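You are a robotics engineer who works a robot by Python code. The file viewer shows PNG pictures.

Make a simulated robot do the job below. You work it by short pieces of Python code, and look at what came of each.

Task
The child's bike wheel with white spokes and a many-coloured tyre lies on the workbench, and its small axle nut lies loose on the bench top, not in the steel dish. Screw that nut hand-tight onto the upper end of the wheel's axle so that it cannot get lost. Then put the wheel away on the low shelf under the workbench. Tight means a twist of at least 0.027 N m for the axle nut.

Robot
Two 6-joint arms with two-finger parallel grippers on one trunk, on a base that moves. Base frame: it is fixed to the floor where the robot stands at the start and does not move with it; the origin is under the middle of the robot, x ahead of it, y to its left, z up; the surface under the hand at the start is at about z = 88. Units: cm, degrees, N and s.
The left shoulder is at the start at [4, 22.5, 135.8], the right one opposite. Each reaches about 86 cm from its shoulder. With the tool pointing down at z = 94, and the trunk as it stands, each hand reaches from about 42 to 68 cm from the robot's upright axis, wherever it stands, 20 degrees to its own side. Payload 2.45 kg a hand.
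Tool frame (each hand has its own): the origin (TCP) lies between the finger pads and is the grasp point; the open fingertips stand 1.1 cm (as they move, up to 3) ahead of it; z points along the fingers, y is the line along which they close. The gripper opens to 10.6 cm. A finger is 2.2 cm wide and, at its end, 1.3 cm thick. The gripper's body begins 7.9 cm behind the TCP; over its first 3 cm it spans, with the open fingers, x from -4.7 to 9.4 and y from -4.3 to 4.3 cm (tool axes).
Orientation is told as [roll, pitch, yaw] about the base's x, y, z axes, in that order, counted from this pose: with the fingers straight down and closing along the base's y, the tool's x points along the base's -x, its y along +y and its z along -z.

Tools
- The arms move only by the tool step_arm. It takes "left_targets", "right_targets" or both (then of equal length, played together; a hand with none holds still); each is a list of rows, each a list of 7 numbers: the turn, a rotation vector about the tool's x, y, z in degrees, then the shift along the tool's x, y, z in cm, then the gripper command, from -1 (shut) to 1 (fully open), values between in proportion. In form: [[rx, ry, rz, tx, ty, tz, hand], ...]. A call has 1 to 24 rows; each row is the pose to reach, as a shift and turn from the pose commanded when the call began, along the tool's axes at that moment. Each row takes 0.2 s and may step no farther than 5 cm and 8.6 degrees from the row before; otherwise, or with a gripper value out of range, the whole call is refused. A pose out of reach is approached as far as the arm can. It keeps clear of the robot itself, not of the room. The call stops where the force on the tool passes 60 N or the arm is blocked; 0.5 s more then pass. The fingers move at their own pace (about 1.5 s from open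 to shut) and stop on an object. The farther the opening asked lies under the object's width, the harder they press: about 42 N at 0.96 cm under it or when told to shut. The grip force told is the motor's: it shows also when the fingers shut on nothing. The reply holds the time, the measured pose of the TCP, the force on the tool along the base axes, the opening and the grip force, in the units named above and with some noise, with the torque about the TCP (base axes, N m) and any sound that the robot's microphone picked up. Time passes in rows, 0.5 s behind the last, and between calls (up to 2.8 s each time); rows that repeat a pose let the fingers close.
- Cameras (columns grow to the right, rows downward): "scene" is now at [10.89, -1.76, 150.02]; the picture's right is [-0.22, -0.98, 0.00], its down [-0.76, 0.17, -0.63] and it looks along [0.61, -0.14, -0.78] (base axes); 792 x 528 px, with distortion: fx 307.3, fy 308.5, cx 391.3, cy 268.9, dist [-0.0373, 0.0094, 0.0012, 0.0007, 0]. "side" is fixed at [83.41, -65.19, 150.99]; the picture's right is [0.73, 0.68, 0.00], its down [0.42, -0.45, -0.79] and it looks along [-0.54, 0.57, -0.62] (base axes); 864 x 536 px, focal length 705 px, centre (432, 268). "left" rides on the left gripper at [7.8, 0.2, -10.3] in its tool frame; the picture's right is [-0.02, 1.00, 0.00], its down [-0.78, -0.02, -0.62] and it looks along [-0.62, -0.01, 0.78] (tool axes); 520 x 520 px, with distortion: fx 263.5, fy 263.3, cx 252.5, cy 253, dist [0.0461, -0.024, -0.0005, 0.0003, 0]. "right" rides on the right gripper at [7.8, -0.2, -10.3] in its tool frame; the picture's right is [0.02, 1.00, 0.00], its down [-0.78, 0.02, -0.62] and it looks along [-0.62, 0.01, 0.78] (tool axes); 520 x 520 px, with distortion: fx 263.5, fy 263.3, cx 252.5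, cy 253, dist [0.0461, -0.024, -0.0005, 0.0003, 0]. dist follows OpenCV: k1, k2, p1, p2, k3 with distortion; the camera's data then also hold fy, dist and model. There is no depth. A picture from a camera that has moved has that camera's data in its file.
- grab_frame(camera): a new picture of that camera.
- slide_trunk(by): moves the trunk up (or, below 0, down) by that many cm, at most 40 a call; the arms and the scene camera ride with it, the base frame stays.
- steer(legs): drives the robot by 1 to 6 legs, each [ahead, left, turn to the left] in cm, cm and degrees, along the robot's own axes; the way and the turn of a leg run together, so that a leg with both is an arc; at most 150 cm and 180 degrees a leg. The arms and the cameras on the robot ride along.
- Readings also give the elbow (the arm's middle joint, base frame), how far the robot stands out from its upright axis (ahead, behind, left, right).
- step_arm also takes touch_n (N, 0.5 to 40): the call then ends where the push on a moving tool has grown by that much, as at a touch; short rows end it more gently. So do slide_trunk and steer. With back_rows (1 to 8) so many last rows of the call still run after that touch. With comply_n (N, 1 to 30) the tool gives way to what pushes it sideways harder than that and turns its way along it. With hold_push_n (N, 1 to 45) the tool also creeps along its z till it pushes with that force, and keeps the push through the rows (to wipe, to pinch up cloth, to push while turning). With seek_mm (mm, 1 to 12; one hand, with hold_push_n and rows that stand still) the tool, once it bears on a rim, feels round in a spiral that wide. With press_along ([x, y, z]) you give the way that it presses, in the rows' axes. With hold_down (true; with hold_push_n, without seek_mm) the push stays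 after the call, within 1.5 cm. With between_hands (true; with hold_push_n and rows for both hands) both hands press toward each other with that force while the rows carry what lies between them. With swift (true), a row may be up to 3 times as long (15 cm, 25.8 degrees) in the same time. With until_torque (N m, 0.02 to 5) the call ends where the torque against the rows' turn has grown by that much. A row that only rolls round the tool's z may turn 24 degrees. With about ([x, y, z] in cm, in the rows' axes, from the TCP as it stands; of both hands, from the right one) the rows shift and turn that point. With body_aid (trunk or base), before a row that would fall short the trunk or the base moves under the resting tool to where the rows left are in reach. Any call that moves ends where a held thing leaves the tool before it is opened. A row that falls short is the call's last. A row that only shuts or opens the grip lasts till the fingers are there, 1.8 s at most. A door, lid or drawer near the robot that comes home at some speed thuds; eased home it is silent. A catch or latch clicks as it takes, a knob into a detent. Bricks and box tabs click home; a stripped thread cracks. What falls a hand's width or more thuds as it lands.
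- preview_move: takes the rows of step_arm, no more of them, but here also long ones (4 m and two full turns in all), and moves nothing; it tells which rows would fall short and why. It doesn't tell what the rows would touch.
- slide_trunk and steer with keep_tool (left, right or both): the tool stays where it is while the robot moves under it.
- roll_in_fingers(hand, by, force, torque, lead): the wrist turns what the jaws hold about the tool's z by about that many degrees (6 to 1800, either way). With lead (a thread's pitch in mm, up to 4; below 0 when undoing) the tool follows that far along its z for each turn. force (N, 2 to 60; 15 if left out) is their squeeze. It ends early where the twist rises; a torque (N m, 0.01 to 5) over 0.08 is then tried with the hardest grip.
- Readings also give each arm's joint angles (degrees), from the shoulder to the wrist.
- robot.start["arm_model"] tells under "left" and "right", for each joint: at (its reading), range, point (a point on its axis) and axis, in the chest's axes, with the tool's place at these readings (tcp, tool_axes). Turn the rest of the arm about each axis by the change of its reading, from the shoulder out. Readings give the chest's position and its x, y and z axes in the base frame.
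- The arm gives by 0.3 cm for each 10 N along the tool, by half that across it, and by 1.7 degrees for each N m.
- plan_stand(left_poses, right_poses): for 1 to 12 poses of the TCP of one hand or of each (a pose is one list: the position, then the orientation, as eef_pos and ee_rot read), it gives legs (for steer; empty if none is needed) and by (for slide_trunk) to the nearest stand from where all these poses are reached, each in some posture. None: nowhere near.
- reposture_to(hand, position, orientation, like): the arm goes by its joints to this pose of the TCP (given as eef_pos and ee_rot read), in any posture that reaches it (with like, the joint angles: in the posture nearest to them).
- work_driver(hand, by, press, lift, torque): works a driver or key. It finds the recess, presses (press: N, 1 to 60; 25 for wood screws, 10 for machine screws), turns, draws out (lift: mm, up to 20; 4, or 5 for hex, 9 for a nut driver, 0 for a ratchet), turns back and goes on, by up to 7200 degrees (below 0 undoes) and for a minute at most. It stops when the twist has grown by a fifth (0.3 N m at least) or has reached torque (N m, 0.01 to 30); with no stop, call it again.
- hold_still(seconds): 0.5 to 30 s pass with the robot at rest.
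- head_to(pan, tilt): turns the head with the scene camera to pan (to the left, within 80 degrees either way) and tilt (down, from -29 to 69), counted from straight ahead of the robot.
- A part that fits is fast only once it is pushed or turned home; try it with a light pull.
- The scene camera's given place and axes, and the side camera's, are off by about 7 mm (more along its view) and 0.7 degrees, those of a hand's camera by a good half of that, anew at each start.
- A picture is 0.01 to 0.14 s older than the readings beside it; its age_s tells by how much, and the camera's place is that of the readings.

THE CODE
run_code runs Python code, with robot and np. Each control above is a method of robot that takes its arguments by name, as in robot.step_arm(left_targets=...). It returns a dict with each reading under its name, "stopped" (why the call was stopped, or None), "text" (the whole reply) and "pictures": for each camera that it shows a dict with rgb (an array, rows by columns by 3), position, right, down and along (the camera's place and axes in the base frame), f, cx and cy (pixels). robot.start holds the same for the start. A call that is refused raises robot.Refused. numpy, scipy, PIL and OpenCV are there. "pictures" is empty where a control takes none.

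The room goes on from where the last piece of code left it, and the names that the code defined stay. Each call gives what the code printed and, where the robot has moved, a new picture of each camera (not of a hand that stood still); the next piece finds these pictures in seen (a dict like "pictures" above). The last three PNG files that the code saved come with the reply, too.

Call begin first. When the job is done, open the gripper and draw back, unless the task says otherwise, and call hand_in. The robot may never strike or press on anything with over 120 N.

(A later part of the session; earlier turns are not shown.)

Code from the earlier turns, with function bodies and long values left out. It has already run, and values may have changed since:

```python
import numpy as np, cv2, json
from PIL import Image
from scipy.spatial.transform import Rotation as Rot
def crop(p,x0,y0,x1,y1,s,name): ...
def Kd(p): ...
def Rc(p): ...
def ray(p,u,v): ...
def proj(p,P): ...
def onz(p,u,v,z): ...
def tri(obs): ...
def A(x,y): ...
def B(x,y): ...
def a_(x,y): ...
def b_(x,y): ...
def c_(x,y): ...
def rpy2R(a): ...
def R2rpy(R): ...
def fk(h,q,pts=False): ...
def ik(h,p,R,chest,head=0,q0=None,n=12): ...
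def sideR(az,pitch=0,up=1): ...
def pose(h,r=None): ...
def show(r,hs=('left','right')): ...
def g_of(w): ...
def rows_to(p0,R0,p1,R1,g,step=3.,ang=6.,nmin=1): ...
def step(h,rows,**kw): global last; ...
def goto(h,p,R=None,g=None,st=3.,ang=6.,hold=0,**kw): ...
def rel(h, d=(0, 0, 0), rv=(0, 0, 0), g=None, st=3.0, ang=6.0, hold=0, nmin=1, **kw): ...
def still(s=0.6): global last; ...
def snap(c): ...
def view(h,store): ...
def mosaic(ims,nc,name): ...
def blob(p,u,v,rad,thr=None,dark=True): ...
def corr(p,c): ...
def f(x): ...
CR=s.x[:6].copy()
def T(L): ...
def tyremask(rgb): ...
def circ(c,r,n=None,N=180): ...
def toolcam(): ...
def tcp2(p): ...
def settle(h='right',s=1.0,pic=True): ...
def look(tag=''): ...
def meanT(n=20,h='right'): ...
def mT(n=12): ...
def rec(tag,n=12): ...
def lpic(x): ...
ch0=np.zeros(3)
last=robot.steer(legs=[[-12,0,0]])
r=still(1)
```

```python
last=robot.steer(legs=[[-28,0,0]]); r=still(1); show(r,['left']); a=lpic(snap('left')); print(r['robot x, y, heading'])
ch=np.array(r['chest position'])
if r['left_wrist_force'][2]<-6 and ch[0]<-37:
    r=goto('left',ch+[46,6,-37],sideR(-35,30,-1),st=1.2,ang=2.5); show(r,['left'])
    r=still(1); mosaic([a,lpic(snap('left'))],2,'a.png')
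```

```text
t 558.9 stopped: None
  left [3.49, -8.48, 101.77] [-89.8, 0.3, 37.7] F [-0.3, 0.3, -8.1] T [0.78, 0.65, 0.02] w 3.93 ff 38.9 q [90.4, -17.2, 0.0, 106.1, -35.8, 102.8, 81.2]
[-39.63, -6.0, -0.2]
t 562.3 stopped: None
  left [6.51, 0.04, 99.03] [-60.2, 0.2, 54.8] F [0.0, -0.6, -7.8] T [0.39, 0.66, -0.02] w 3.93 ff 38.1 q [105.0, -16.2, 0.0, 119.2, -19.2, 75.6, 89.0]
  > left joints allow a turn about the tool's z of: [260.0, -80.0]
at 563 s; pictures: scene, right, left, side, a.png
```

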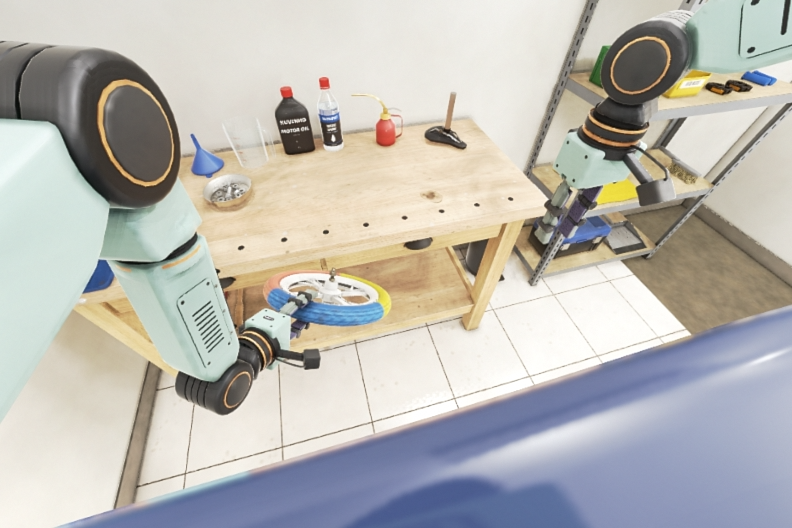

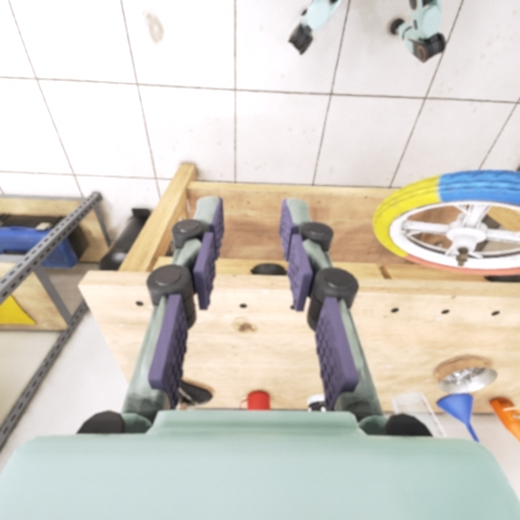

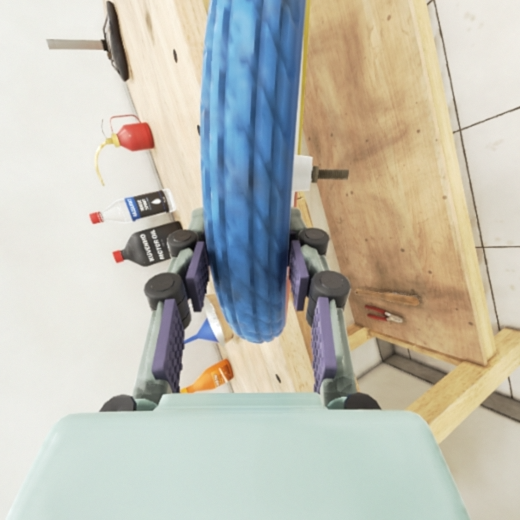

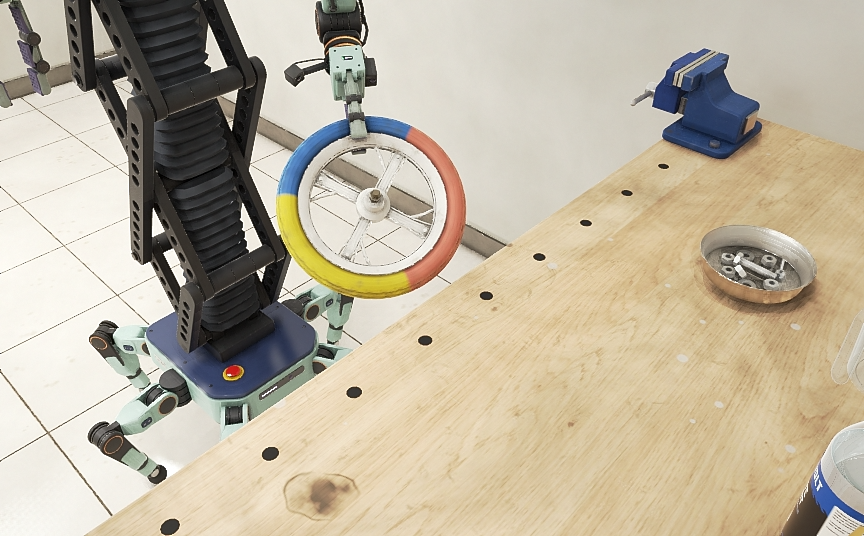

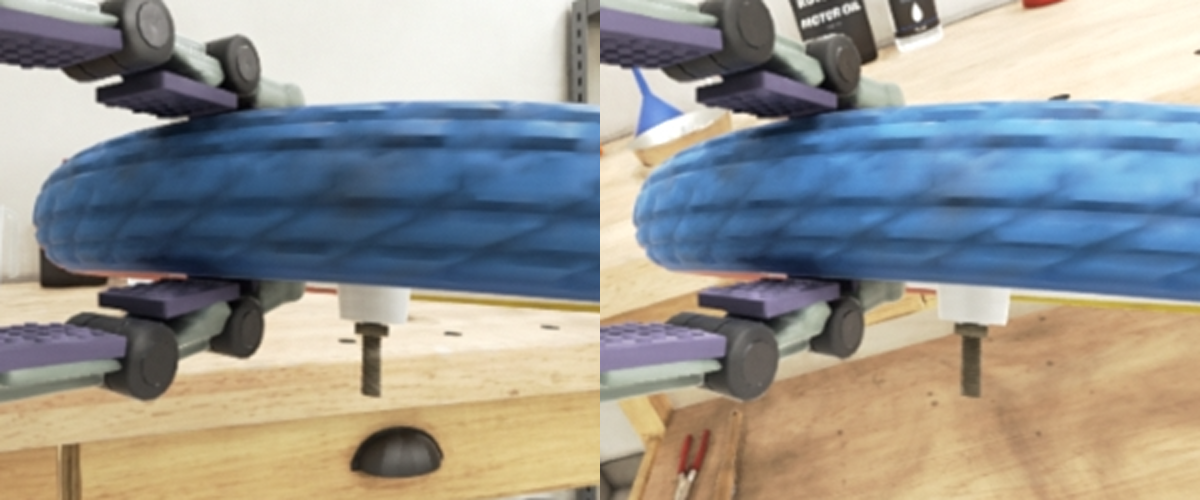

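```python
last=robot.steer(legs=[[-9,-16,0]]); r=still(0.6); show(r,['left']); print(r['robot x, y, heading'])
ch=np.array(r['chest position'])
r=goto('left',ch+[50,22.5,-40],sideR(0,30,-1),st=1.2,ang=2.5); show(r,['left'])
tp=ch+[32,-36,-42]
p0,R0=pose('right'); wps=[(ch+[38,-36,-30],rpy2R([0,-15,0])),(tp,rpy2R([0,-45,0]))]
q=np.array(last['right_joint angles']); pa,Ra=p0,R0
for p,R in wps:
    for t in np.linspace(0.25,1,4):
        Rt=Ra@Rot.from_rotvec(Rot.from_matrix(Ra.T@R).as_rotvec()*t).as_matrix()
        q,c=ik('right',pa+(p-pa)*t,Rt,ch,0,q0=q)[0]; print(q,c)
    pa,Ra=p,R
```

```text
t 567.5 stopped: None
  left [-2.65, -15.44, 99.1] [-60.4, 0.0, 54.7] F [0.1, 0.5, -8.5] T [0.4, 0.65, 0.0] w 3.93 ff 38.6 q [105.1, -16.0, 0.0, 119.4, -19.3, 75.6, 88.8]
[-48.55, -21.49, -0.1]
t 571.1 stopped: None
  left [1.26, 0.91, 95.57] [-59.8, -0.1, 89.9] F [0.0, 0.4, -7.1] T [-0.04, 0.76, 0.06] w 3.93 ff 38.4 q [98.5, 0.7, 0.0, 114.5, -0.2, 75.9, 89.6]
  > left joints allow a turn about the tool's z of: [260.0, -80.0]
[164.6  53.8   0.  124.7 -70.4 -53.9  34.7] 0.0
[161.5  59.6   0.  127.2 -82.9 -51.3  42. ] 0.0
[157.1  64.3   0.  128.9 -95.6 -48.5  49.1] 0.0
[ 150.8   66.2    0.   129.6 -108.7  -43.8   57.4] 0.0
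[ 152.2   90.     0.   133.6 -129.6  -57.1   56.1] 0.13
[ 140.1   90.     0.   135.3 -152.7  -50.6   71.2] 0.637
[ 137.3  105.7    0.   133.5 -164.   -49.2   63.1] 1.289
[ 137.6  118.3    0.   127.8 -164.   -42.    49.5] 6.966
at 571 s; pictures: scene, right, left, side
```

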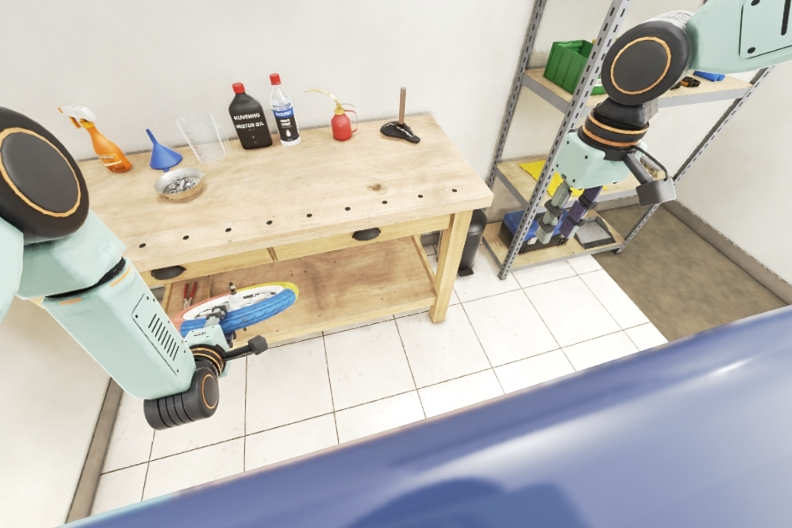

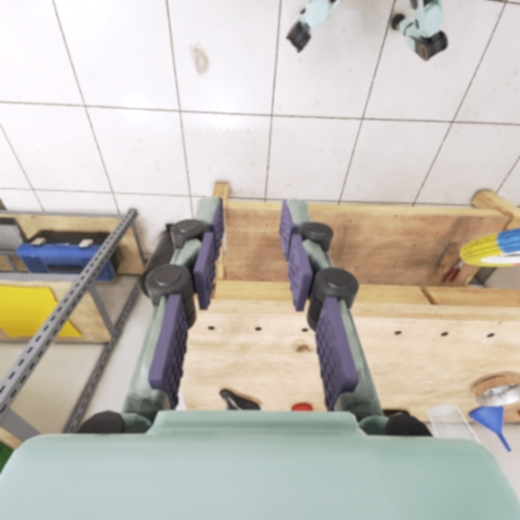

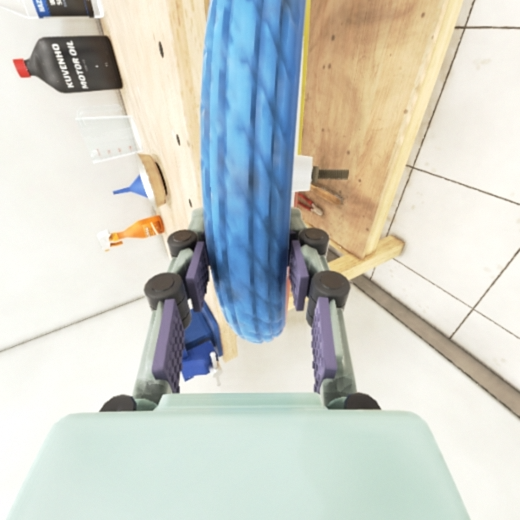

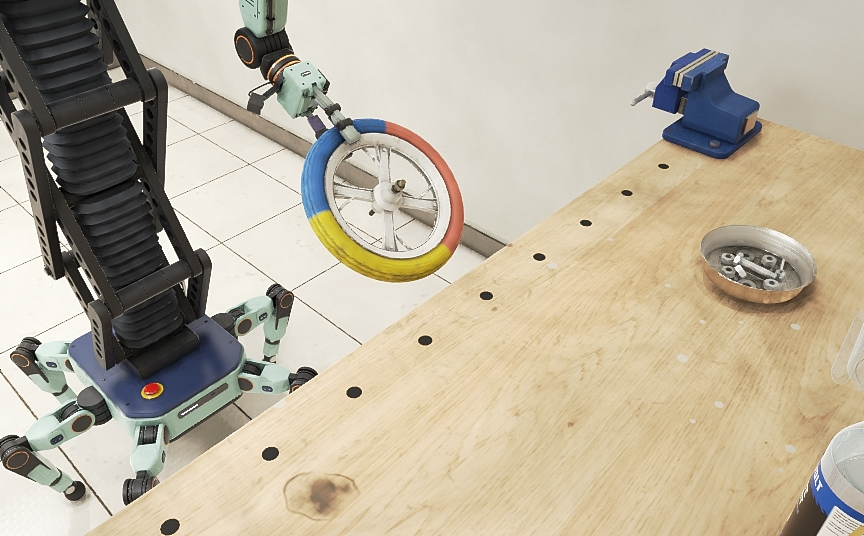

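```python
tp=ch+[32,-30,-42]; rp=[0,-55,25]
sol=ik('right',tp,rpy2R(rp),ch,0,q0=[90,50,0,125,-40,80,-25])[0]; print(sol)
qa=np.array(last['right_joint angles'])
for t in np.linspace(0,1,6):
    Tt,RR,Pp=fk('right',qa+(sol[0]-qa)*t,True); print(t,Tt.round(1),Pp[5].round(1),Pp[3].round(1))
if sol[1]<0.01:
    last=robot.reposture_to(hand='right',position=[float(x) for x in tp],orientation=rp,like=[float(x) for x in sol[0]]); show(last); print(last['stands out'])
```

```text
(array([ 96.5,  60.5,   0. , 124.3, -62.5,  58.5, -37.8]), np.float64(0.0))
0.0 [ 37.6 -35.9 -16.8] [ 37.5 -35.9   4.9] [ 12.2 -46.1  21. ]
0.2 [ 39.8 -31.7 -25. ] [ 37.2 -36.3  -4. ] [ 16.5 -47.2  17.3]
0.4 [ 40.1 -28.3 -31.7] [ 34.6 -36.7 -12.4] [ 19.5 -48.2  12.9]
0.6000000000000001 [ 38.8 -26.7 -36.7] [ 29.9 -37.  -19.8] [ 21.1 -49.1   8.1]
0.8 [ 36.2 -27.3 -40.1] [ 23.5 -37.3 -25.6] [ 21.3 -50.    3.3]
1.0 [ 32. -30. -42.] [ 15.9 -37.5 -29.5] [ 20.3 -50.8  -1.2]
t 575.6 stopped: None
  left [1.23, 0.9, 95.6] [-59.9, -0.1, 89.8] F [-0.8, 0.1, -8.0] T [-0.09, 0.79, 0.01] w 3.93 ff 38.7 q [98.5, 0.7, 0.0, 114.5, -0.2, 75.9, 89.6]
  right [-16.8, -51.44, 93.75] [0.2, -54.8, 24.9] F [0.5, -0.2, 0.0] T [0.0, 0.02, -0.01] w 3.16 ff 0.2 q [96.2, 59.3, 0.0, 124.4, -62.1, 58.9, -37.5]
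[53.8, 33.8, 38.9, 58.4]
at 576 s; pictures: scene, right, side
```

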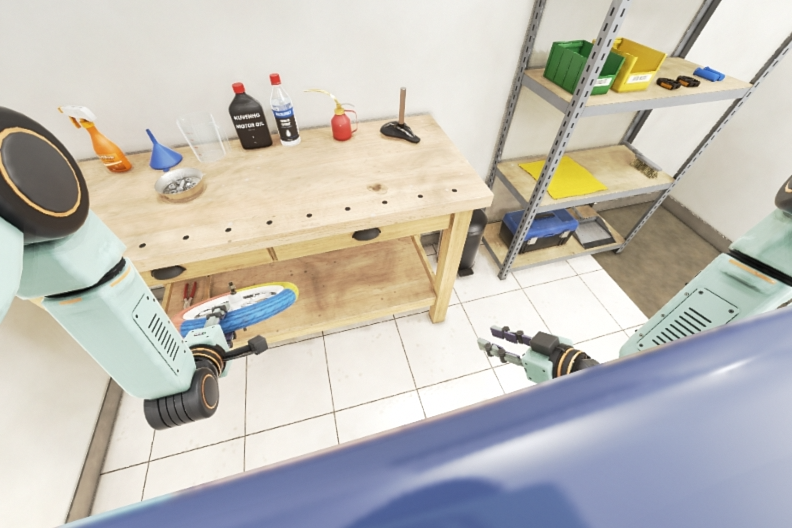

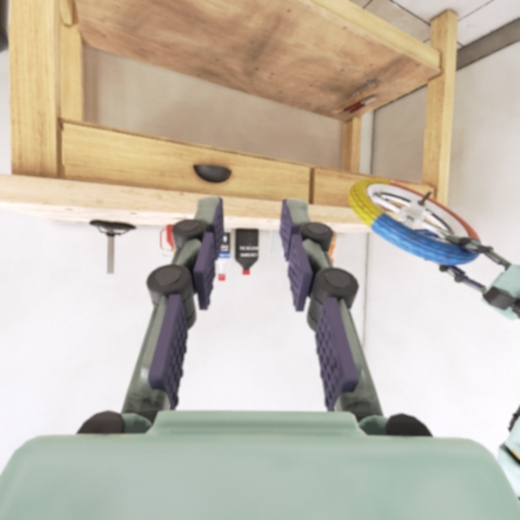

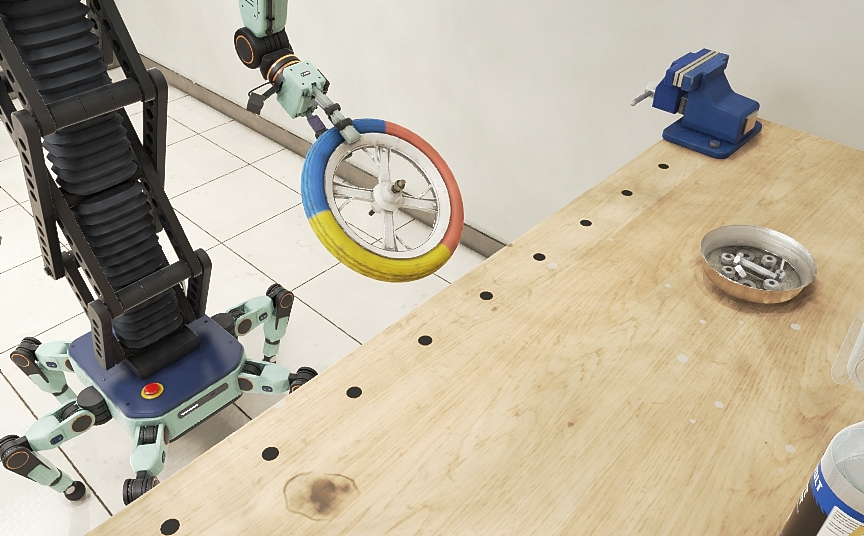

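```python
last=robot.slide_trunk(by=-23); show(last); print(last['trunk travel left (down, up)'])
if not last['stopped'] and last['left_wrist_force'][2]<-6:
    last=robot.slide_trunk(by=-22); show(last); print(last['trunk travel left (down, up)'],last['chest position'],last['stands out'])
last=robot.head_to(pan=10,tilt=45)
Image.fromarray(lpic(snap('left'))).save('a.png')
```

```text
t 579.2 stopped: None
  left [1.14, 0.9, 72.7] [-59.8, 0.0, 89.8] F [-0.1, -0.6, -8.1] T [-0.07, 0.76, 0.0] w 3.93 ff 39.1 q [98.6, 0.6, 0.0, 114.6, -0.2, 75.9, 89.6]
  right [-16.78, -51.32, 70.79] [0.2, -54.8, 24.9] F [-0.5, -0.4, -0.9] T [-0.01, 0.02, 0.01] w 3.16 ff 0.1 q [96.1, 59.1, 0.0, 124.5, -62.0, 59.2, -37.6]
[-24.0, 26.6]
t 582.5 stopped: None
  left [1.32, 0.97, 50.63] [-59.9, -0.1, 89.8] F [0.3, 0.5, -8.5] T [-0.05, 0.76, 0.03] w 3.93 ff 38.6 q [98.8, 0.8, 0.0, 114.8, -0.3, 76.0, 89.6]
  right [-16.79, -51.45, 48.79] [0.2, -54.8, 24.9] F [-0.5, 0.5, 0.4] T [0.0, 0.01, -0.01] w 3.16 ff 0.1 q [96.4, 59.5, 0.0, 124.6, -62.0, 58.8, -37.8]
[-2.0, 48.6] [-48.52, -21.67, 90.79] [53.7, 33.8, 38.9, 58.5]
at 584 s; pictures: scene, right, left, side, a.png
```

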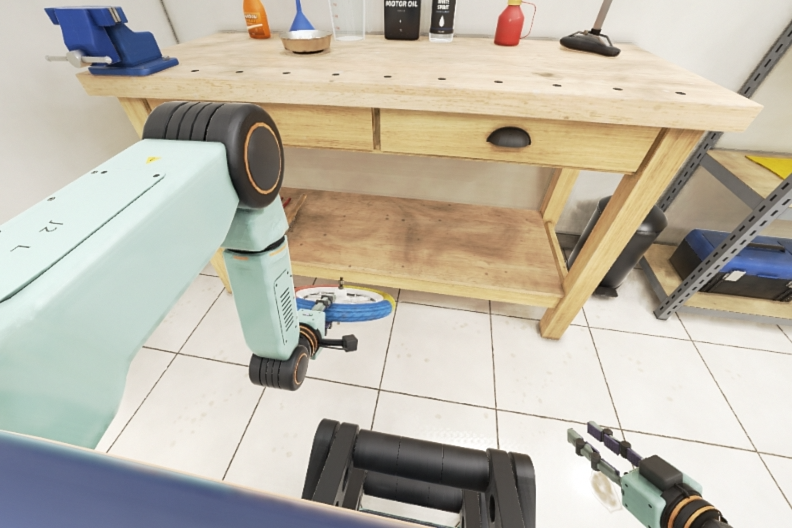

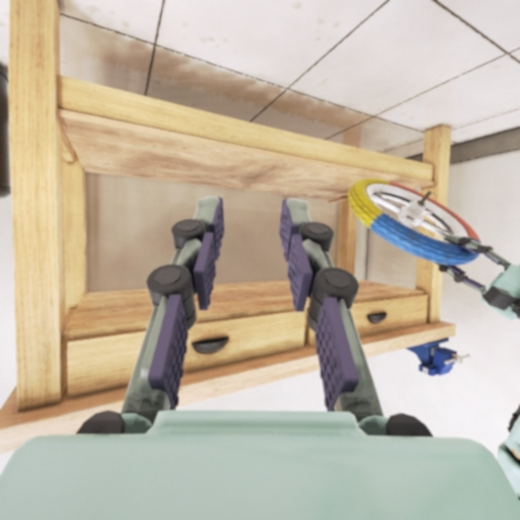

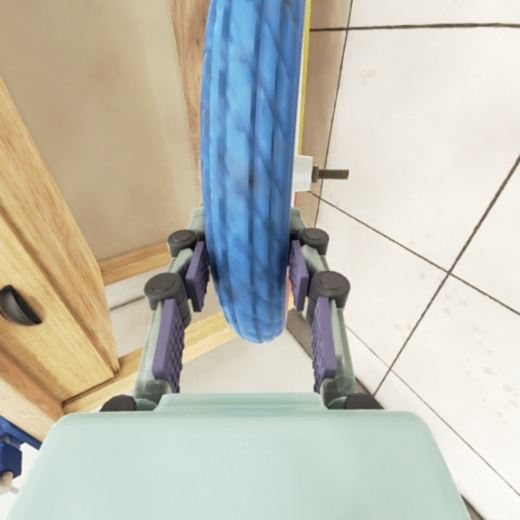

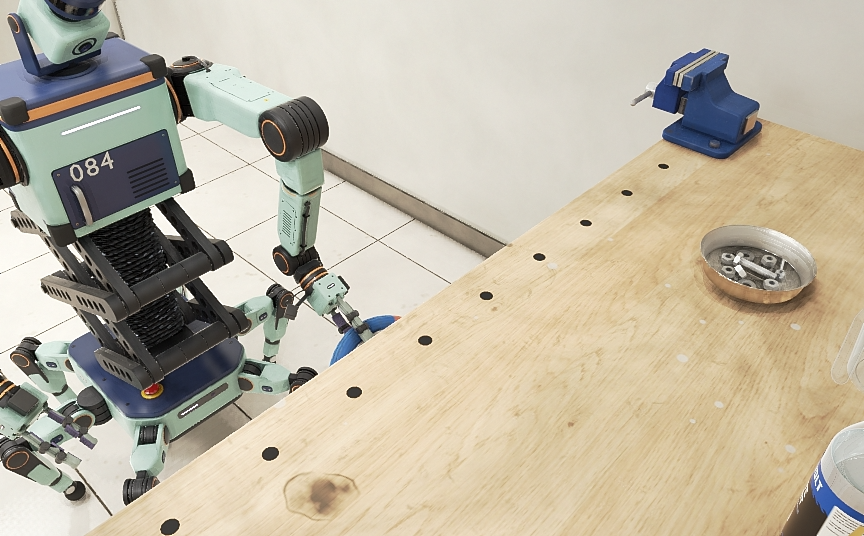

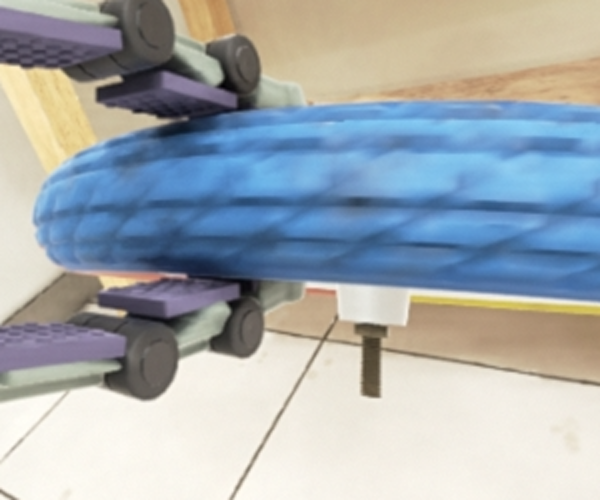

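```python
s2,r2=seen['scene'],corr(seen['right'],CR)
print('shelf corner R',tri([(s2,563,295),(r2,58,108),a_(1003,364)]))
print('drawer low R',tri([(s2,635,173),(r2,67,340)]))
print('drawer gap low',tri([(s2,378,149),(r2,307,313)]))
for u,v in [(58,108),(250,146),(432,183)]:
    o,d=ray(r2,u,v); print(o+d*(41-o[0])/d[0])
print('shelf back',onz(s2,400,199,24),onz(s2,400,272,24))
print('brush',onz(*a_(334,279),25),onz(*a_(362,165),25))
ch=np.array(last['chest position'])
r=goto('left',[ch[0]+57,1,46.5],sideR(0,18,-1),st=1.2,ang=2.5); show(r,['left']); print(r['left_elbow'],r['stands out'])
```

```text
shelf corner R (array([ 42.96, -69.4 ,  21.57]), [0.38, 0.55, 0.31])
drawer low R (array([ 40.2 , -67.77,  70.71]), [0.2, 0.2])
drawer gap low (array([39.59, -4.11, 71.86]), [0.17, 0.17])
[ 41.    -68.649  21.961]
[ 41.    -24.649  22.187]
[41.    59.072 24.129]
shelf back [92.191 -3.09  24.   ] [ 42.865 -10.243  24.   ]
brush [57.421 41.674 25.   ] [84.986 41.595 25.   ]
t 586.4 stopped: None
  left [8.48, 1.08, 46.21] [-72.0, 0.0, 90.1] F [0.3, -0.3, -7.5] T [-0.05, 0.86, -0.01] w 3.93 ff 38.4 q [84.6, 0.7, 0.0, 89.7, -0.1, 77.1, 90.1]
  > left joints allow a turn about the tool's z of: [260.0, -80.0]
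[-12.53, 1.15, 84.63] [60.7, 33.8, 38.9, 58.5]
at 586 s; pictures: scene, left, side
```

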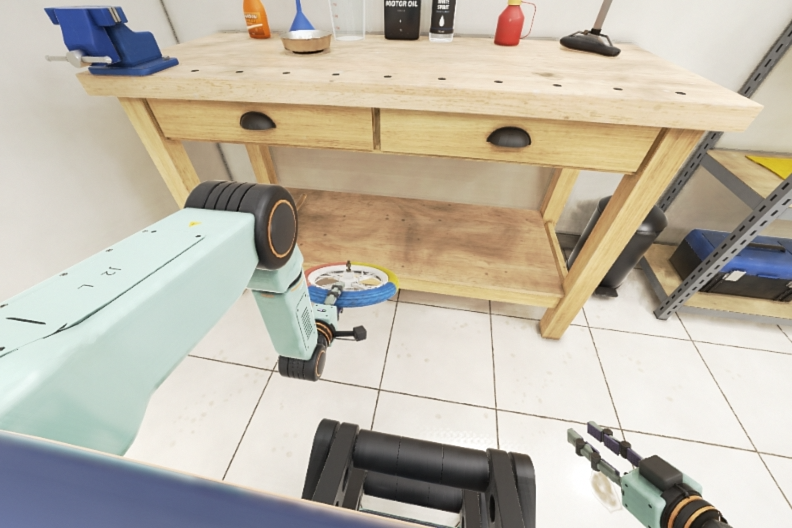

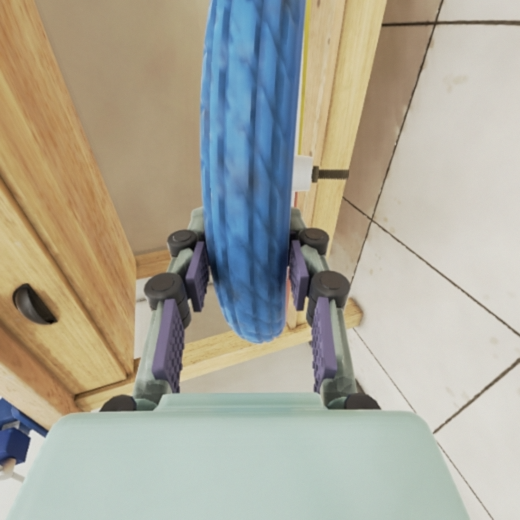

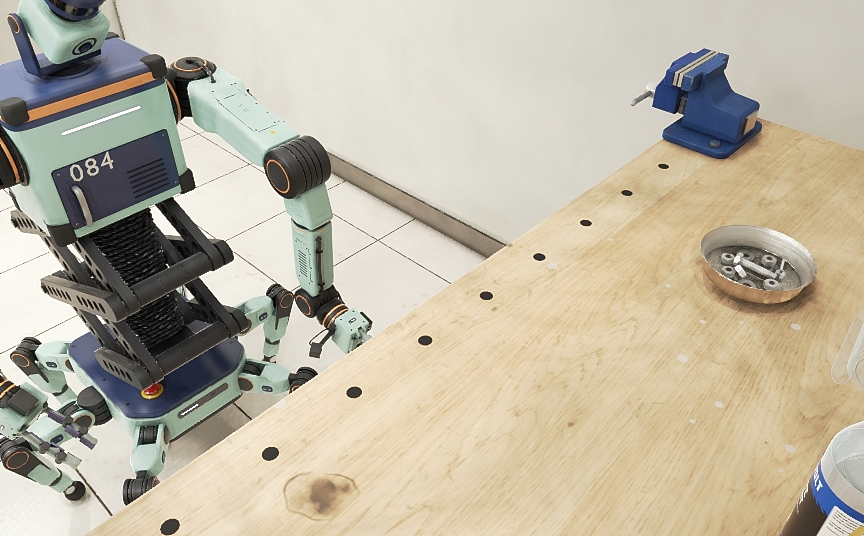

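```python
last=robot.slide_trunk(by=-1.3); print(last['chest position'],last['trunk travel left (down, up)'])
last=robot.steer(legs=[[30,0,0]]); r=still(0.6); show(r); print(r['robot x, y, heading'],r['left_elbow'],r['chest position'])
Image.fromarray(np.ascontiguousarray(np.rot90(snap('right')['rgb'],2))).resize((1040,1040),Image.BICUBIC).save('a.png')
```

```text
[-48.54, -21.55, 89.5] [-0.7, 49.9]
t 592.9 stopped: None
  left [38.43, 0.86, 44.99] [-72.1, 0.0, 90.1] F [-0.4, -0.6, -8.8] T [-0.01, 0.86, 0.02] w 3.93 ff 38.6 q [84.4, 0.7, 0.0, 89.5, -0.1, 77.1, 90.1]
  right [13.16, -51.77, 47.49] [-0.1, -54.9, 25.2] F [-0.4, 0.5, -0.2] T [0.01, -0.04, 0.01] w 3.16 ff 0.1 q [96.0, 59.1, 0.0, 124.4, -62.1, 59.4, -37.6]
[-18.92, -21.68, -0.5] [17.42, 0.73, 83.65] [-18.6, -21.77, 89.63]
at 593 s; pictures: scene, right, left, side, a.png
```

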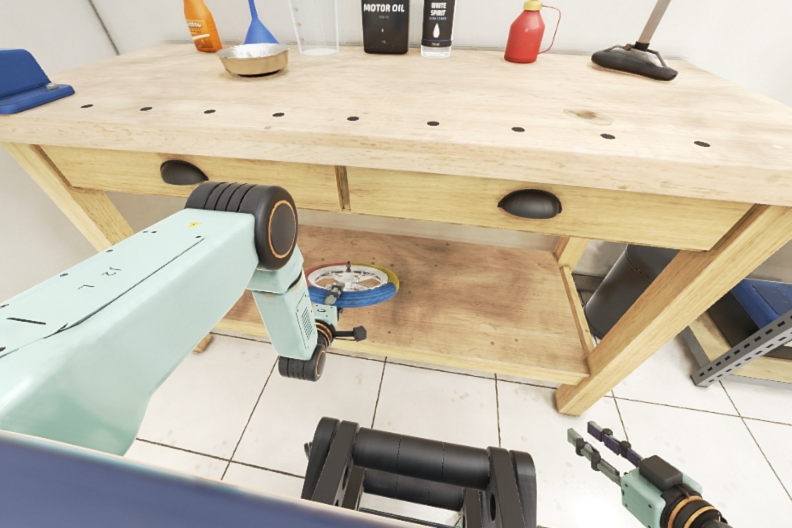

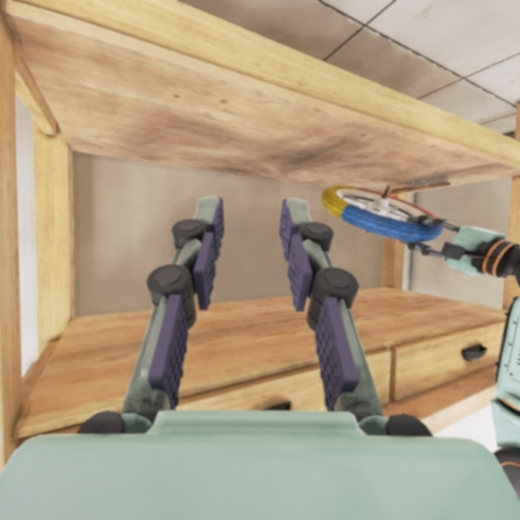

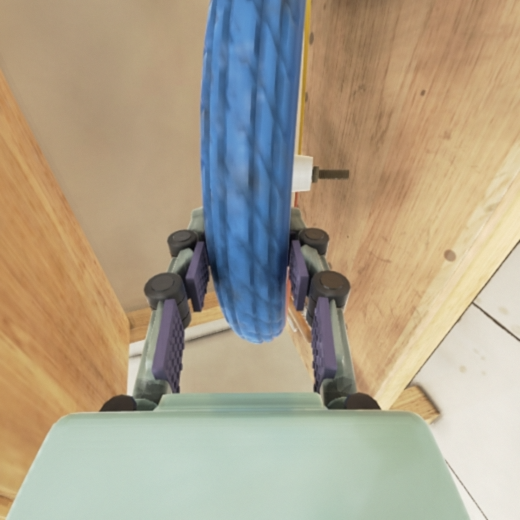

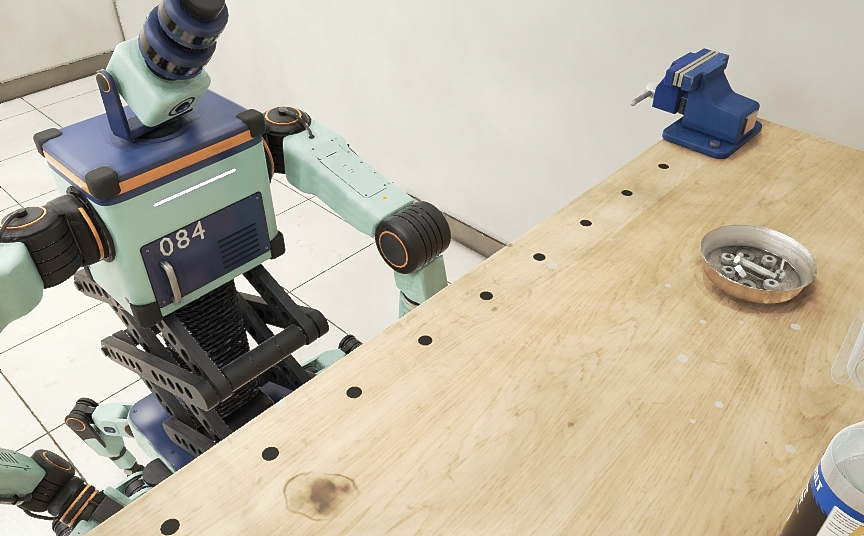

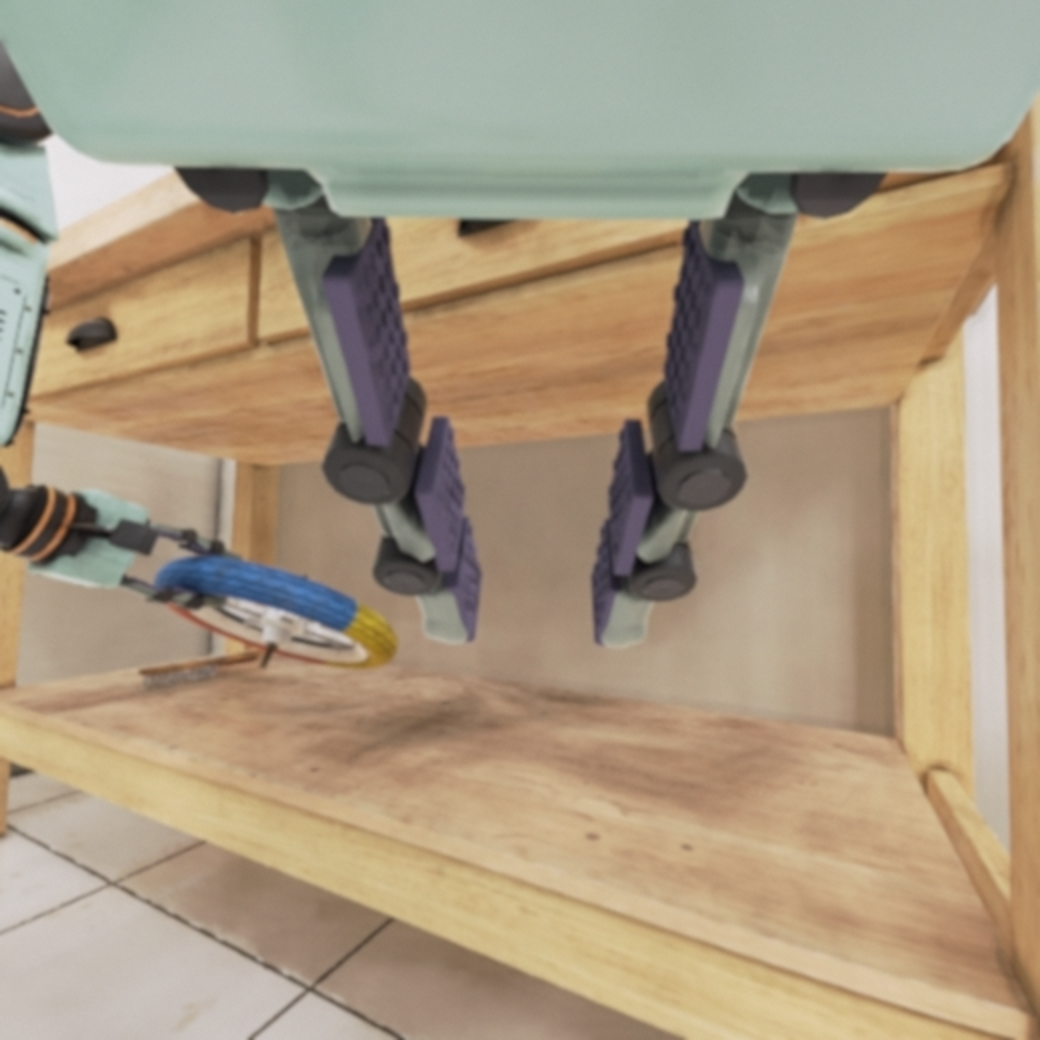

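```python
ch=np.array(last['chest position'])
r=goto('left',[ch[0]+60.5,0.8,38.5],sideR(0,13,-1),st=1.0,ang=2); show(r,['left']); print(r['left_elbow'],r['chest position'])
for rx in (-10,-8.5):
  for P,pit in [((rx+60.5,0.8,38.5),13),((51,0.8,31.5),13),((51,0.8,31.5),19),((45,0.8,33.6),19),((38,0.8,36),19)]:
    chp=np.array([rx,ch[1],ch[2]]); s_=ik('left',P,sideR(0,pit,-1),chp,0,q0=[65,0,0,60,0,70,90])[0]
    print(rx,P,s_,(fk('left',s_[0],True)[2][[3,5]]+chp).round(1).tolist())
Image.fromarray(np.ascontiguousarray(np.rot90(snap('right')['rgb'],2))).resize((1040,1040),Image.BICUBIC).save('a.png')
```

```text
t 595.0 stopped: None
  left [41.79, 0.78, 38.38] [-76.9, 0.0, 90.0] F [-0.4, -0.1, -8.6] T [-0.05, 0.93, 0.02] w 3.93 ff 38.1 q [68.0, 0.4, 0.0, 62.3, 0.2, 71.2, 90.2]
  > left joints allow a turn about the tool's z of: [260.0, -80.0]
[14.53, 0.63, 74.38] [-18.58, -21.78, 89.63]
-10 (50.5, 0.8, 38.5) (array([67.3,  0.1,  0. , 60.9, -0.1, 70.6, 90.1]), np.float64(0.0)) [[22.8, 0.8, 74.3], [29.3, 0.8, 43.4]]
-10 (51, 0.8, 31.5) (array([42.2,  0.1,  0. , 16.8, -0.1, 51.6, 90.1]), np.float64(0.0)) [[13.6, 0.8, 63.5], [29.8, 0.8, 36.4]]
-10 (51, 0.8, 31.5) (array([53.1,  0.1,  0. , 35.8, -0.1, 53.6, 90.1]), np.float64(0.0)) [[18.2, 0.8, 67.7], [30.4, 0.8, 38.5]]
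-10 (45, 0.8, 33.6) (array([62.9,  0.1,  0. , 63.1, -0.1, 71.2, 90.1]), np.float64(0.0)) [[21.6, 0.8, 72.1], [24.5, 0.8, 40.6]]
-10 (38, 0.8, 36) (array([67.2,  0.1,  0. , 82.3, -0.1, 86.1, 90. ]), np.float64(0.0)) [[22.8, 0.8, 74.3], [17.5, 0.8, 43.1]]
-8.5 (52.0, 0.8, 38.5) (array([67.3,  0.1,  0. , 60.9, -0.1, 70.6, 90.1]), np.float64(0.0)) [[24.3, 0.8, 74.3], [30.8, 0.8, 43.4]]
-8.5 (51, 0.8, 31.5) (array([47.6,  0.1,  0. , 30.1, -0.1, 59.5, 90.1]), np.float64(0.0)) [[17.5, 0.8, 65.5], [29.8, 0.8, 36.4]]
-8.5 (51, 0.8, 31.5) (array([55.1,  0.1,  0. , 42.1, -0.1, 58. , 90.1]), np.float64(0.0)) [[20.5, 0.8, 68.6], [30.5, 0.8, 38.6]]
-8.5 (45, 0.8, 33.6) (array([63.2,  0.1,  0. , 66.2, -0.1, 74.1, 90. ]), np.float64(0.0)) [[23.2, 0.8, 72.3], [24.5, 0.8, 40.7]]
-8.5 (38, 0.8, 36) (array([66.6,  0.1,  0. , 84.3, -0.1, 88.7, 90. ]), np.float64(0.0)) [[24.2, 0.8, 74.0], [17.4, 0.8, 43.1]]
at 595 s; pictures: scene, left, side, a.png
```

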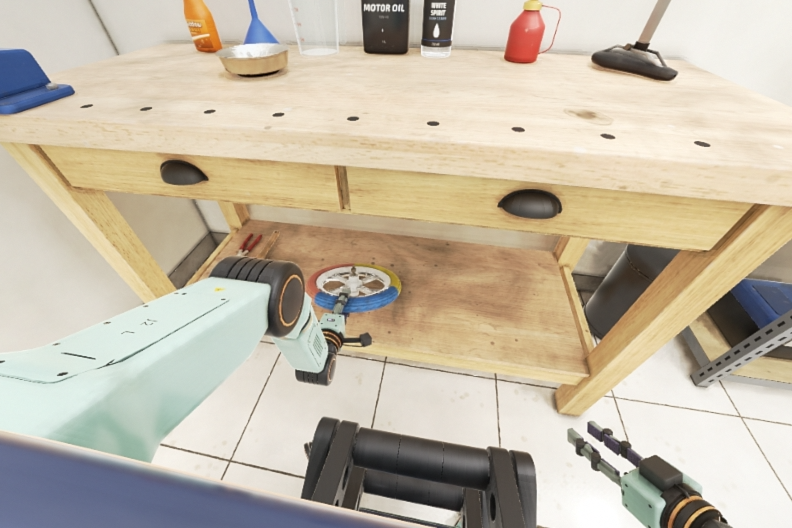

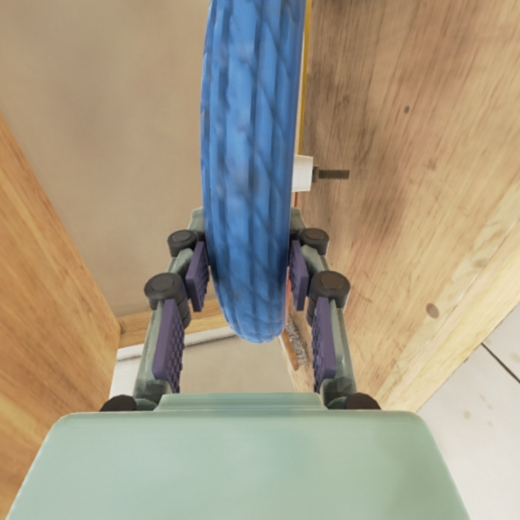

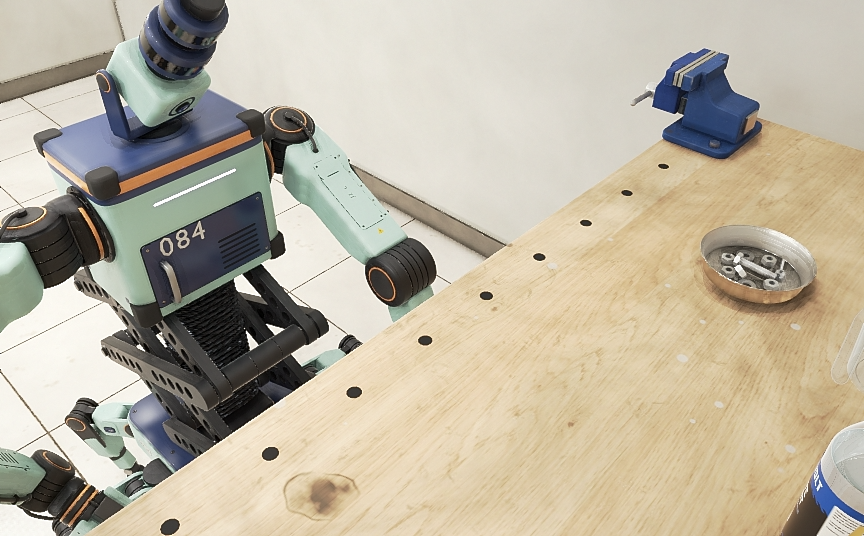

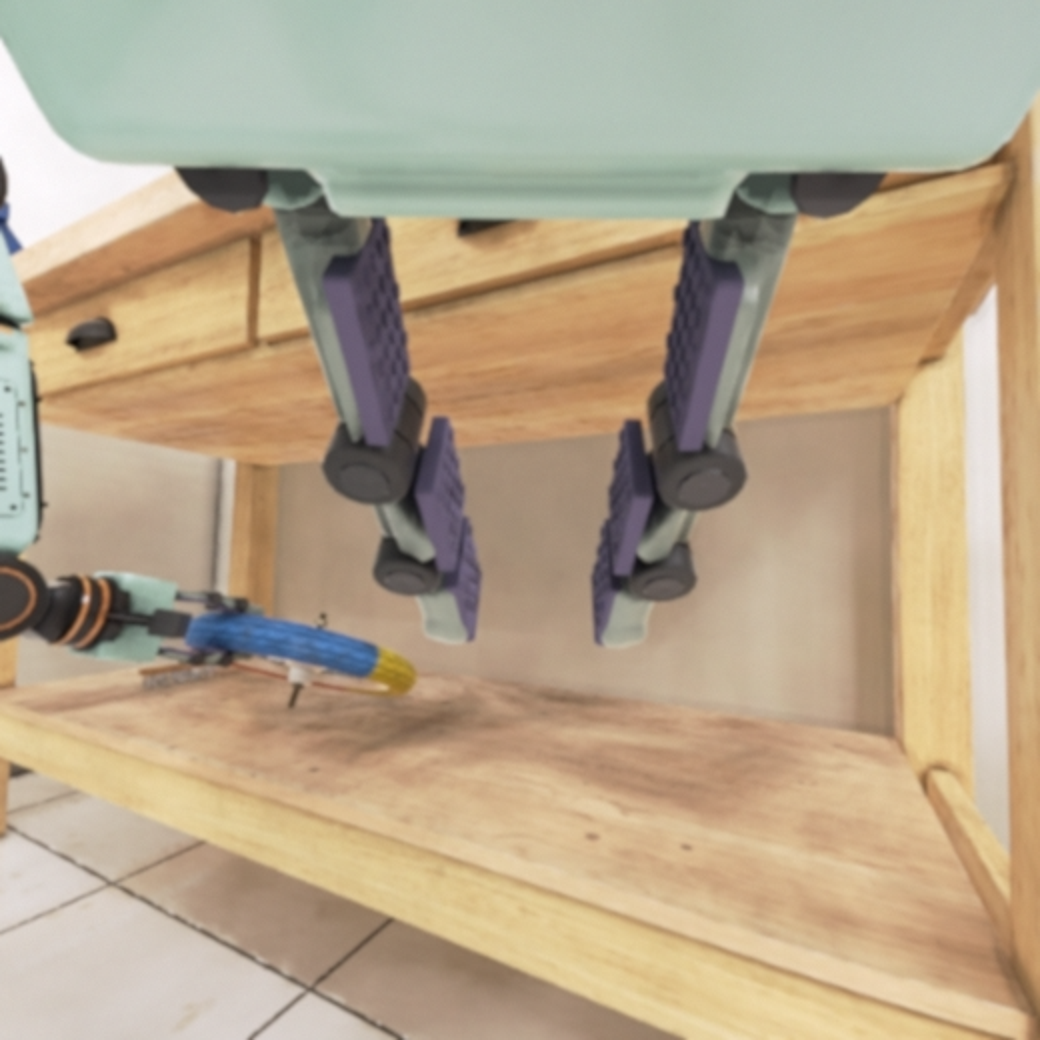

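```python
last=robot.steer(legs=[[9.5,0,0]]); r=still(0.6); show(r,['left']); print(r['robot x, y, heading'],r['left_elbow'])
def rview(name):
    x=snap('right'); a=np.ascontiguousarray(np.rot90(x['rgb'],2))[250:420,0:250]
    b=snap('scene')['rgb'][225:395,250:500]; c=np.rot90(snap('left')['rgb'][60:360,190:394],-1)
    mosaic([cv2.resize(np.ascontiguousarray(m),(750,510),interpolation=cv2.INTER_CUBIC) for m in (a,b,c)],2,name)
if not last['stopped']:
    p0,_=pose('left')
    r=rel('left',[min(0,50.8-p0[0]),0,-7],st=0.3,touch_n=2.5); show(r,['left'])
    r=still(1); show(r,['left'])
rview('a.png')
```

```text
t 598.2 stopped: None
  left [51.26, 0.8, 38.51] [-76.8, 0.1, 90.1] F [0.0, -0.2, -7.3] T [-0.09, 0.91, 0.01] w 3.93 ff 38.7 q [68.0, 0.4, 0.0, 62.3, 0.2, 71.2, 90.2]
[-9.24, -21.78, -0.5] [23.98, 0.73, 74.67]
t 600.6 stopped: stopped in row 9 (left hand): the force on the tool changed by as much as was asked; the commanded pose now lies on the row's line, as far along as the tool got
  left [51.19, 0.76, 36.43] [-77.2, 0.1, 90.2] F [-0.2, -0.7, -6.2] T [-0.03, 0.67, -0.02] w 3.93 ff 39.0 q [63.0, 0.4, 0.0, 54.8, 0.2, 69.1, 90.2]
  > left joints allow a turn about the tool's z of: [260.0, -80.0]
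  > stopped in row 9 (left hand): the force on the tool changed by as much as was asked; the commanded pose now lies on the row's line, as far along as the tool got
t 601.6 stopped: None
  left [51.14, 0.76, 36.43] [-77.2, 0.0, 90.0] F [-0.5, -0.2, -6.4] T [-0.06, 0.5, 0.0] w 3.93 ff 38.8 q [63.0, 0.4, 0.0, 54.9, 0.2, 69.2, 90.1]
at 602 s; pictures: scene, right, left, side, a.png
```

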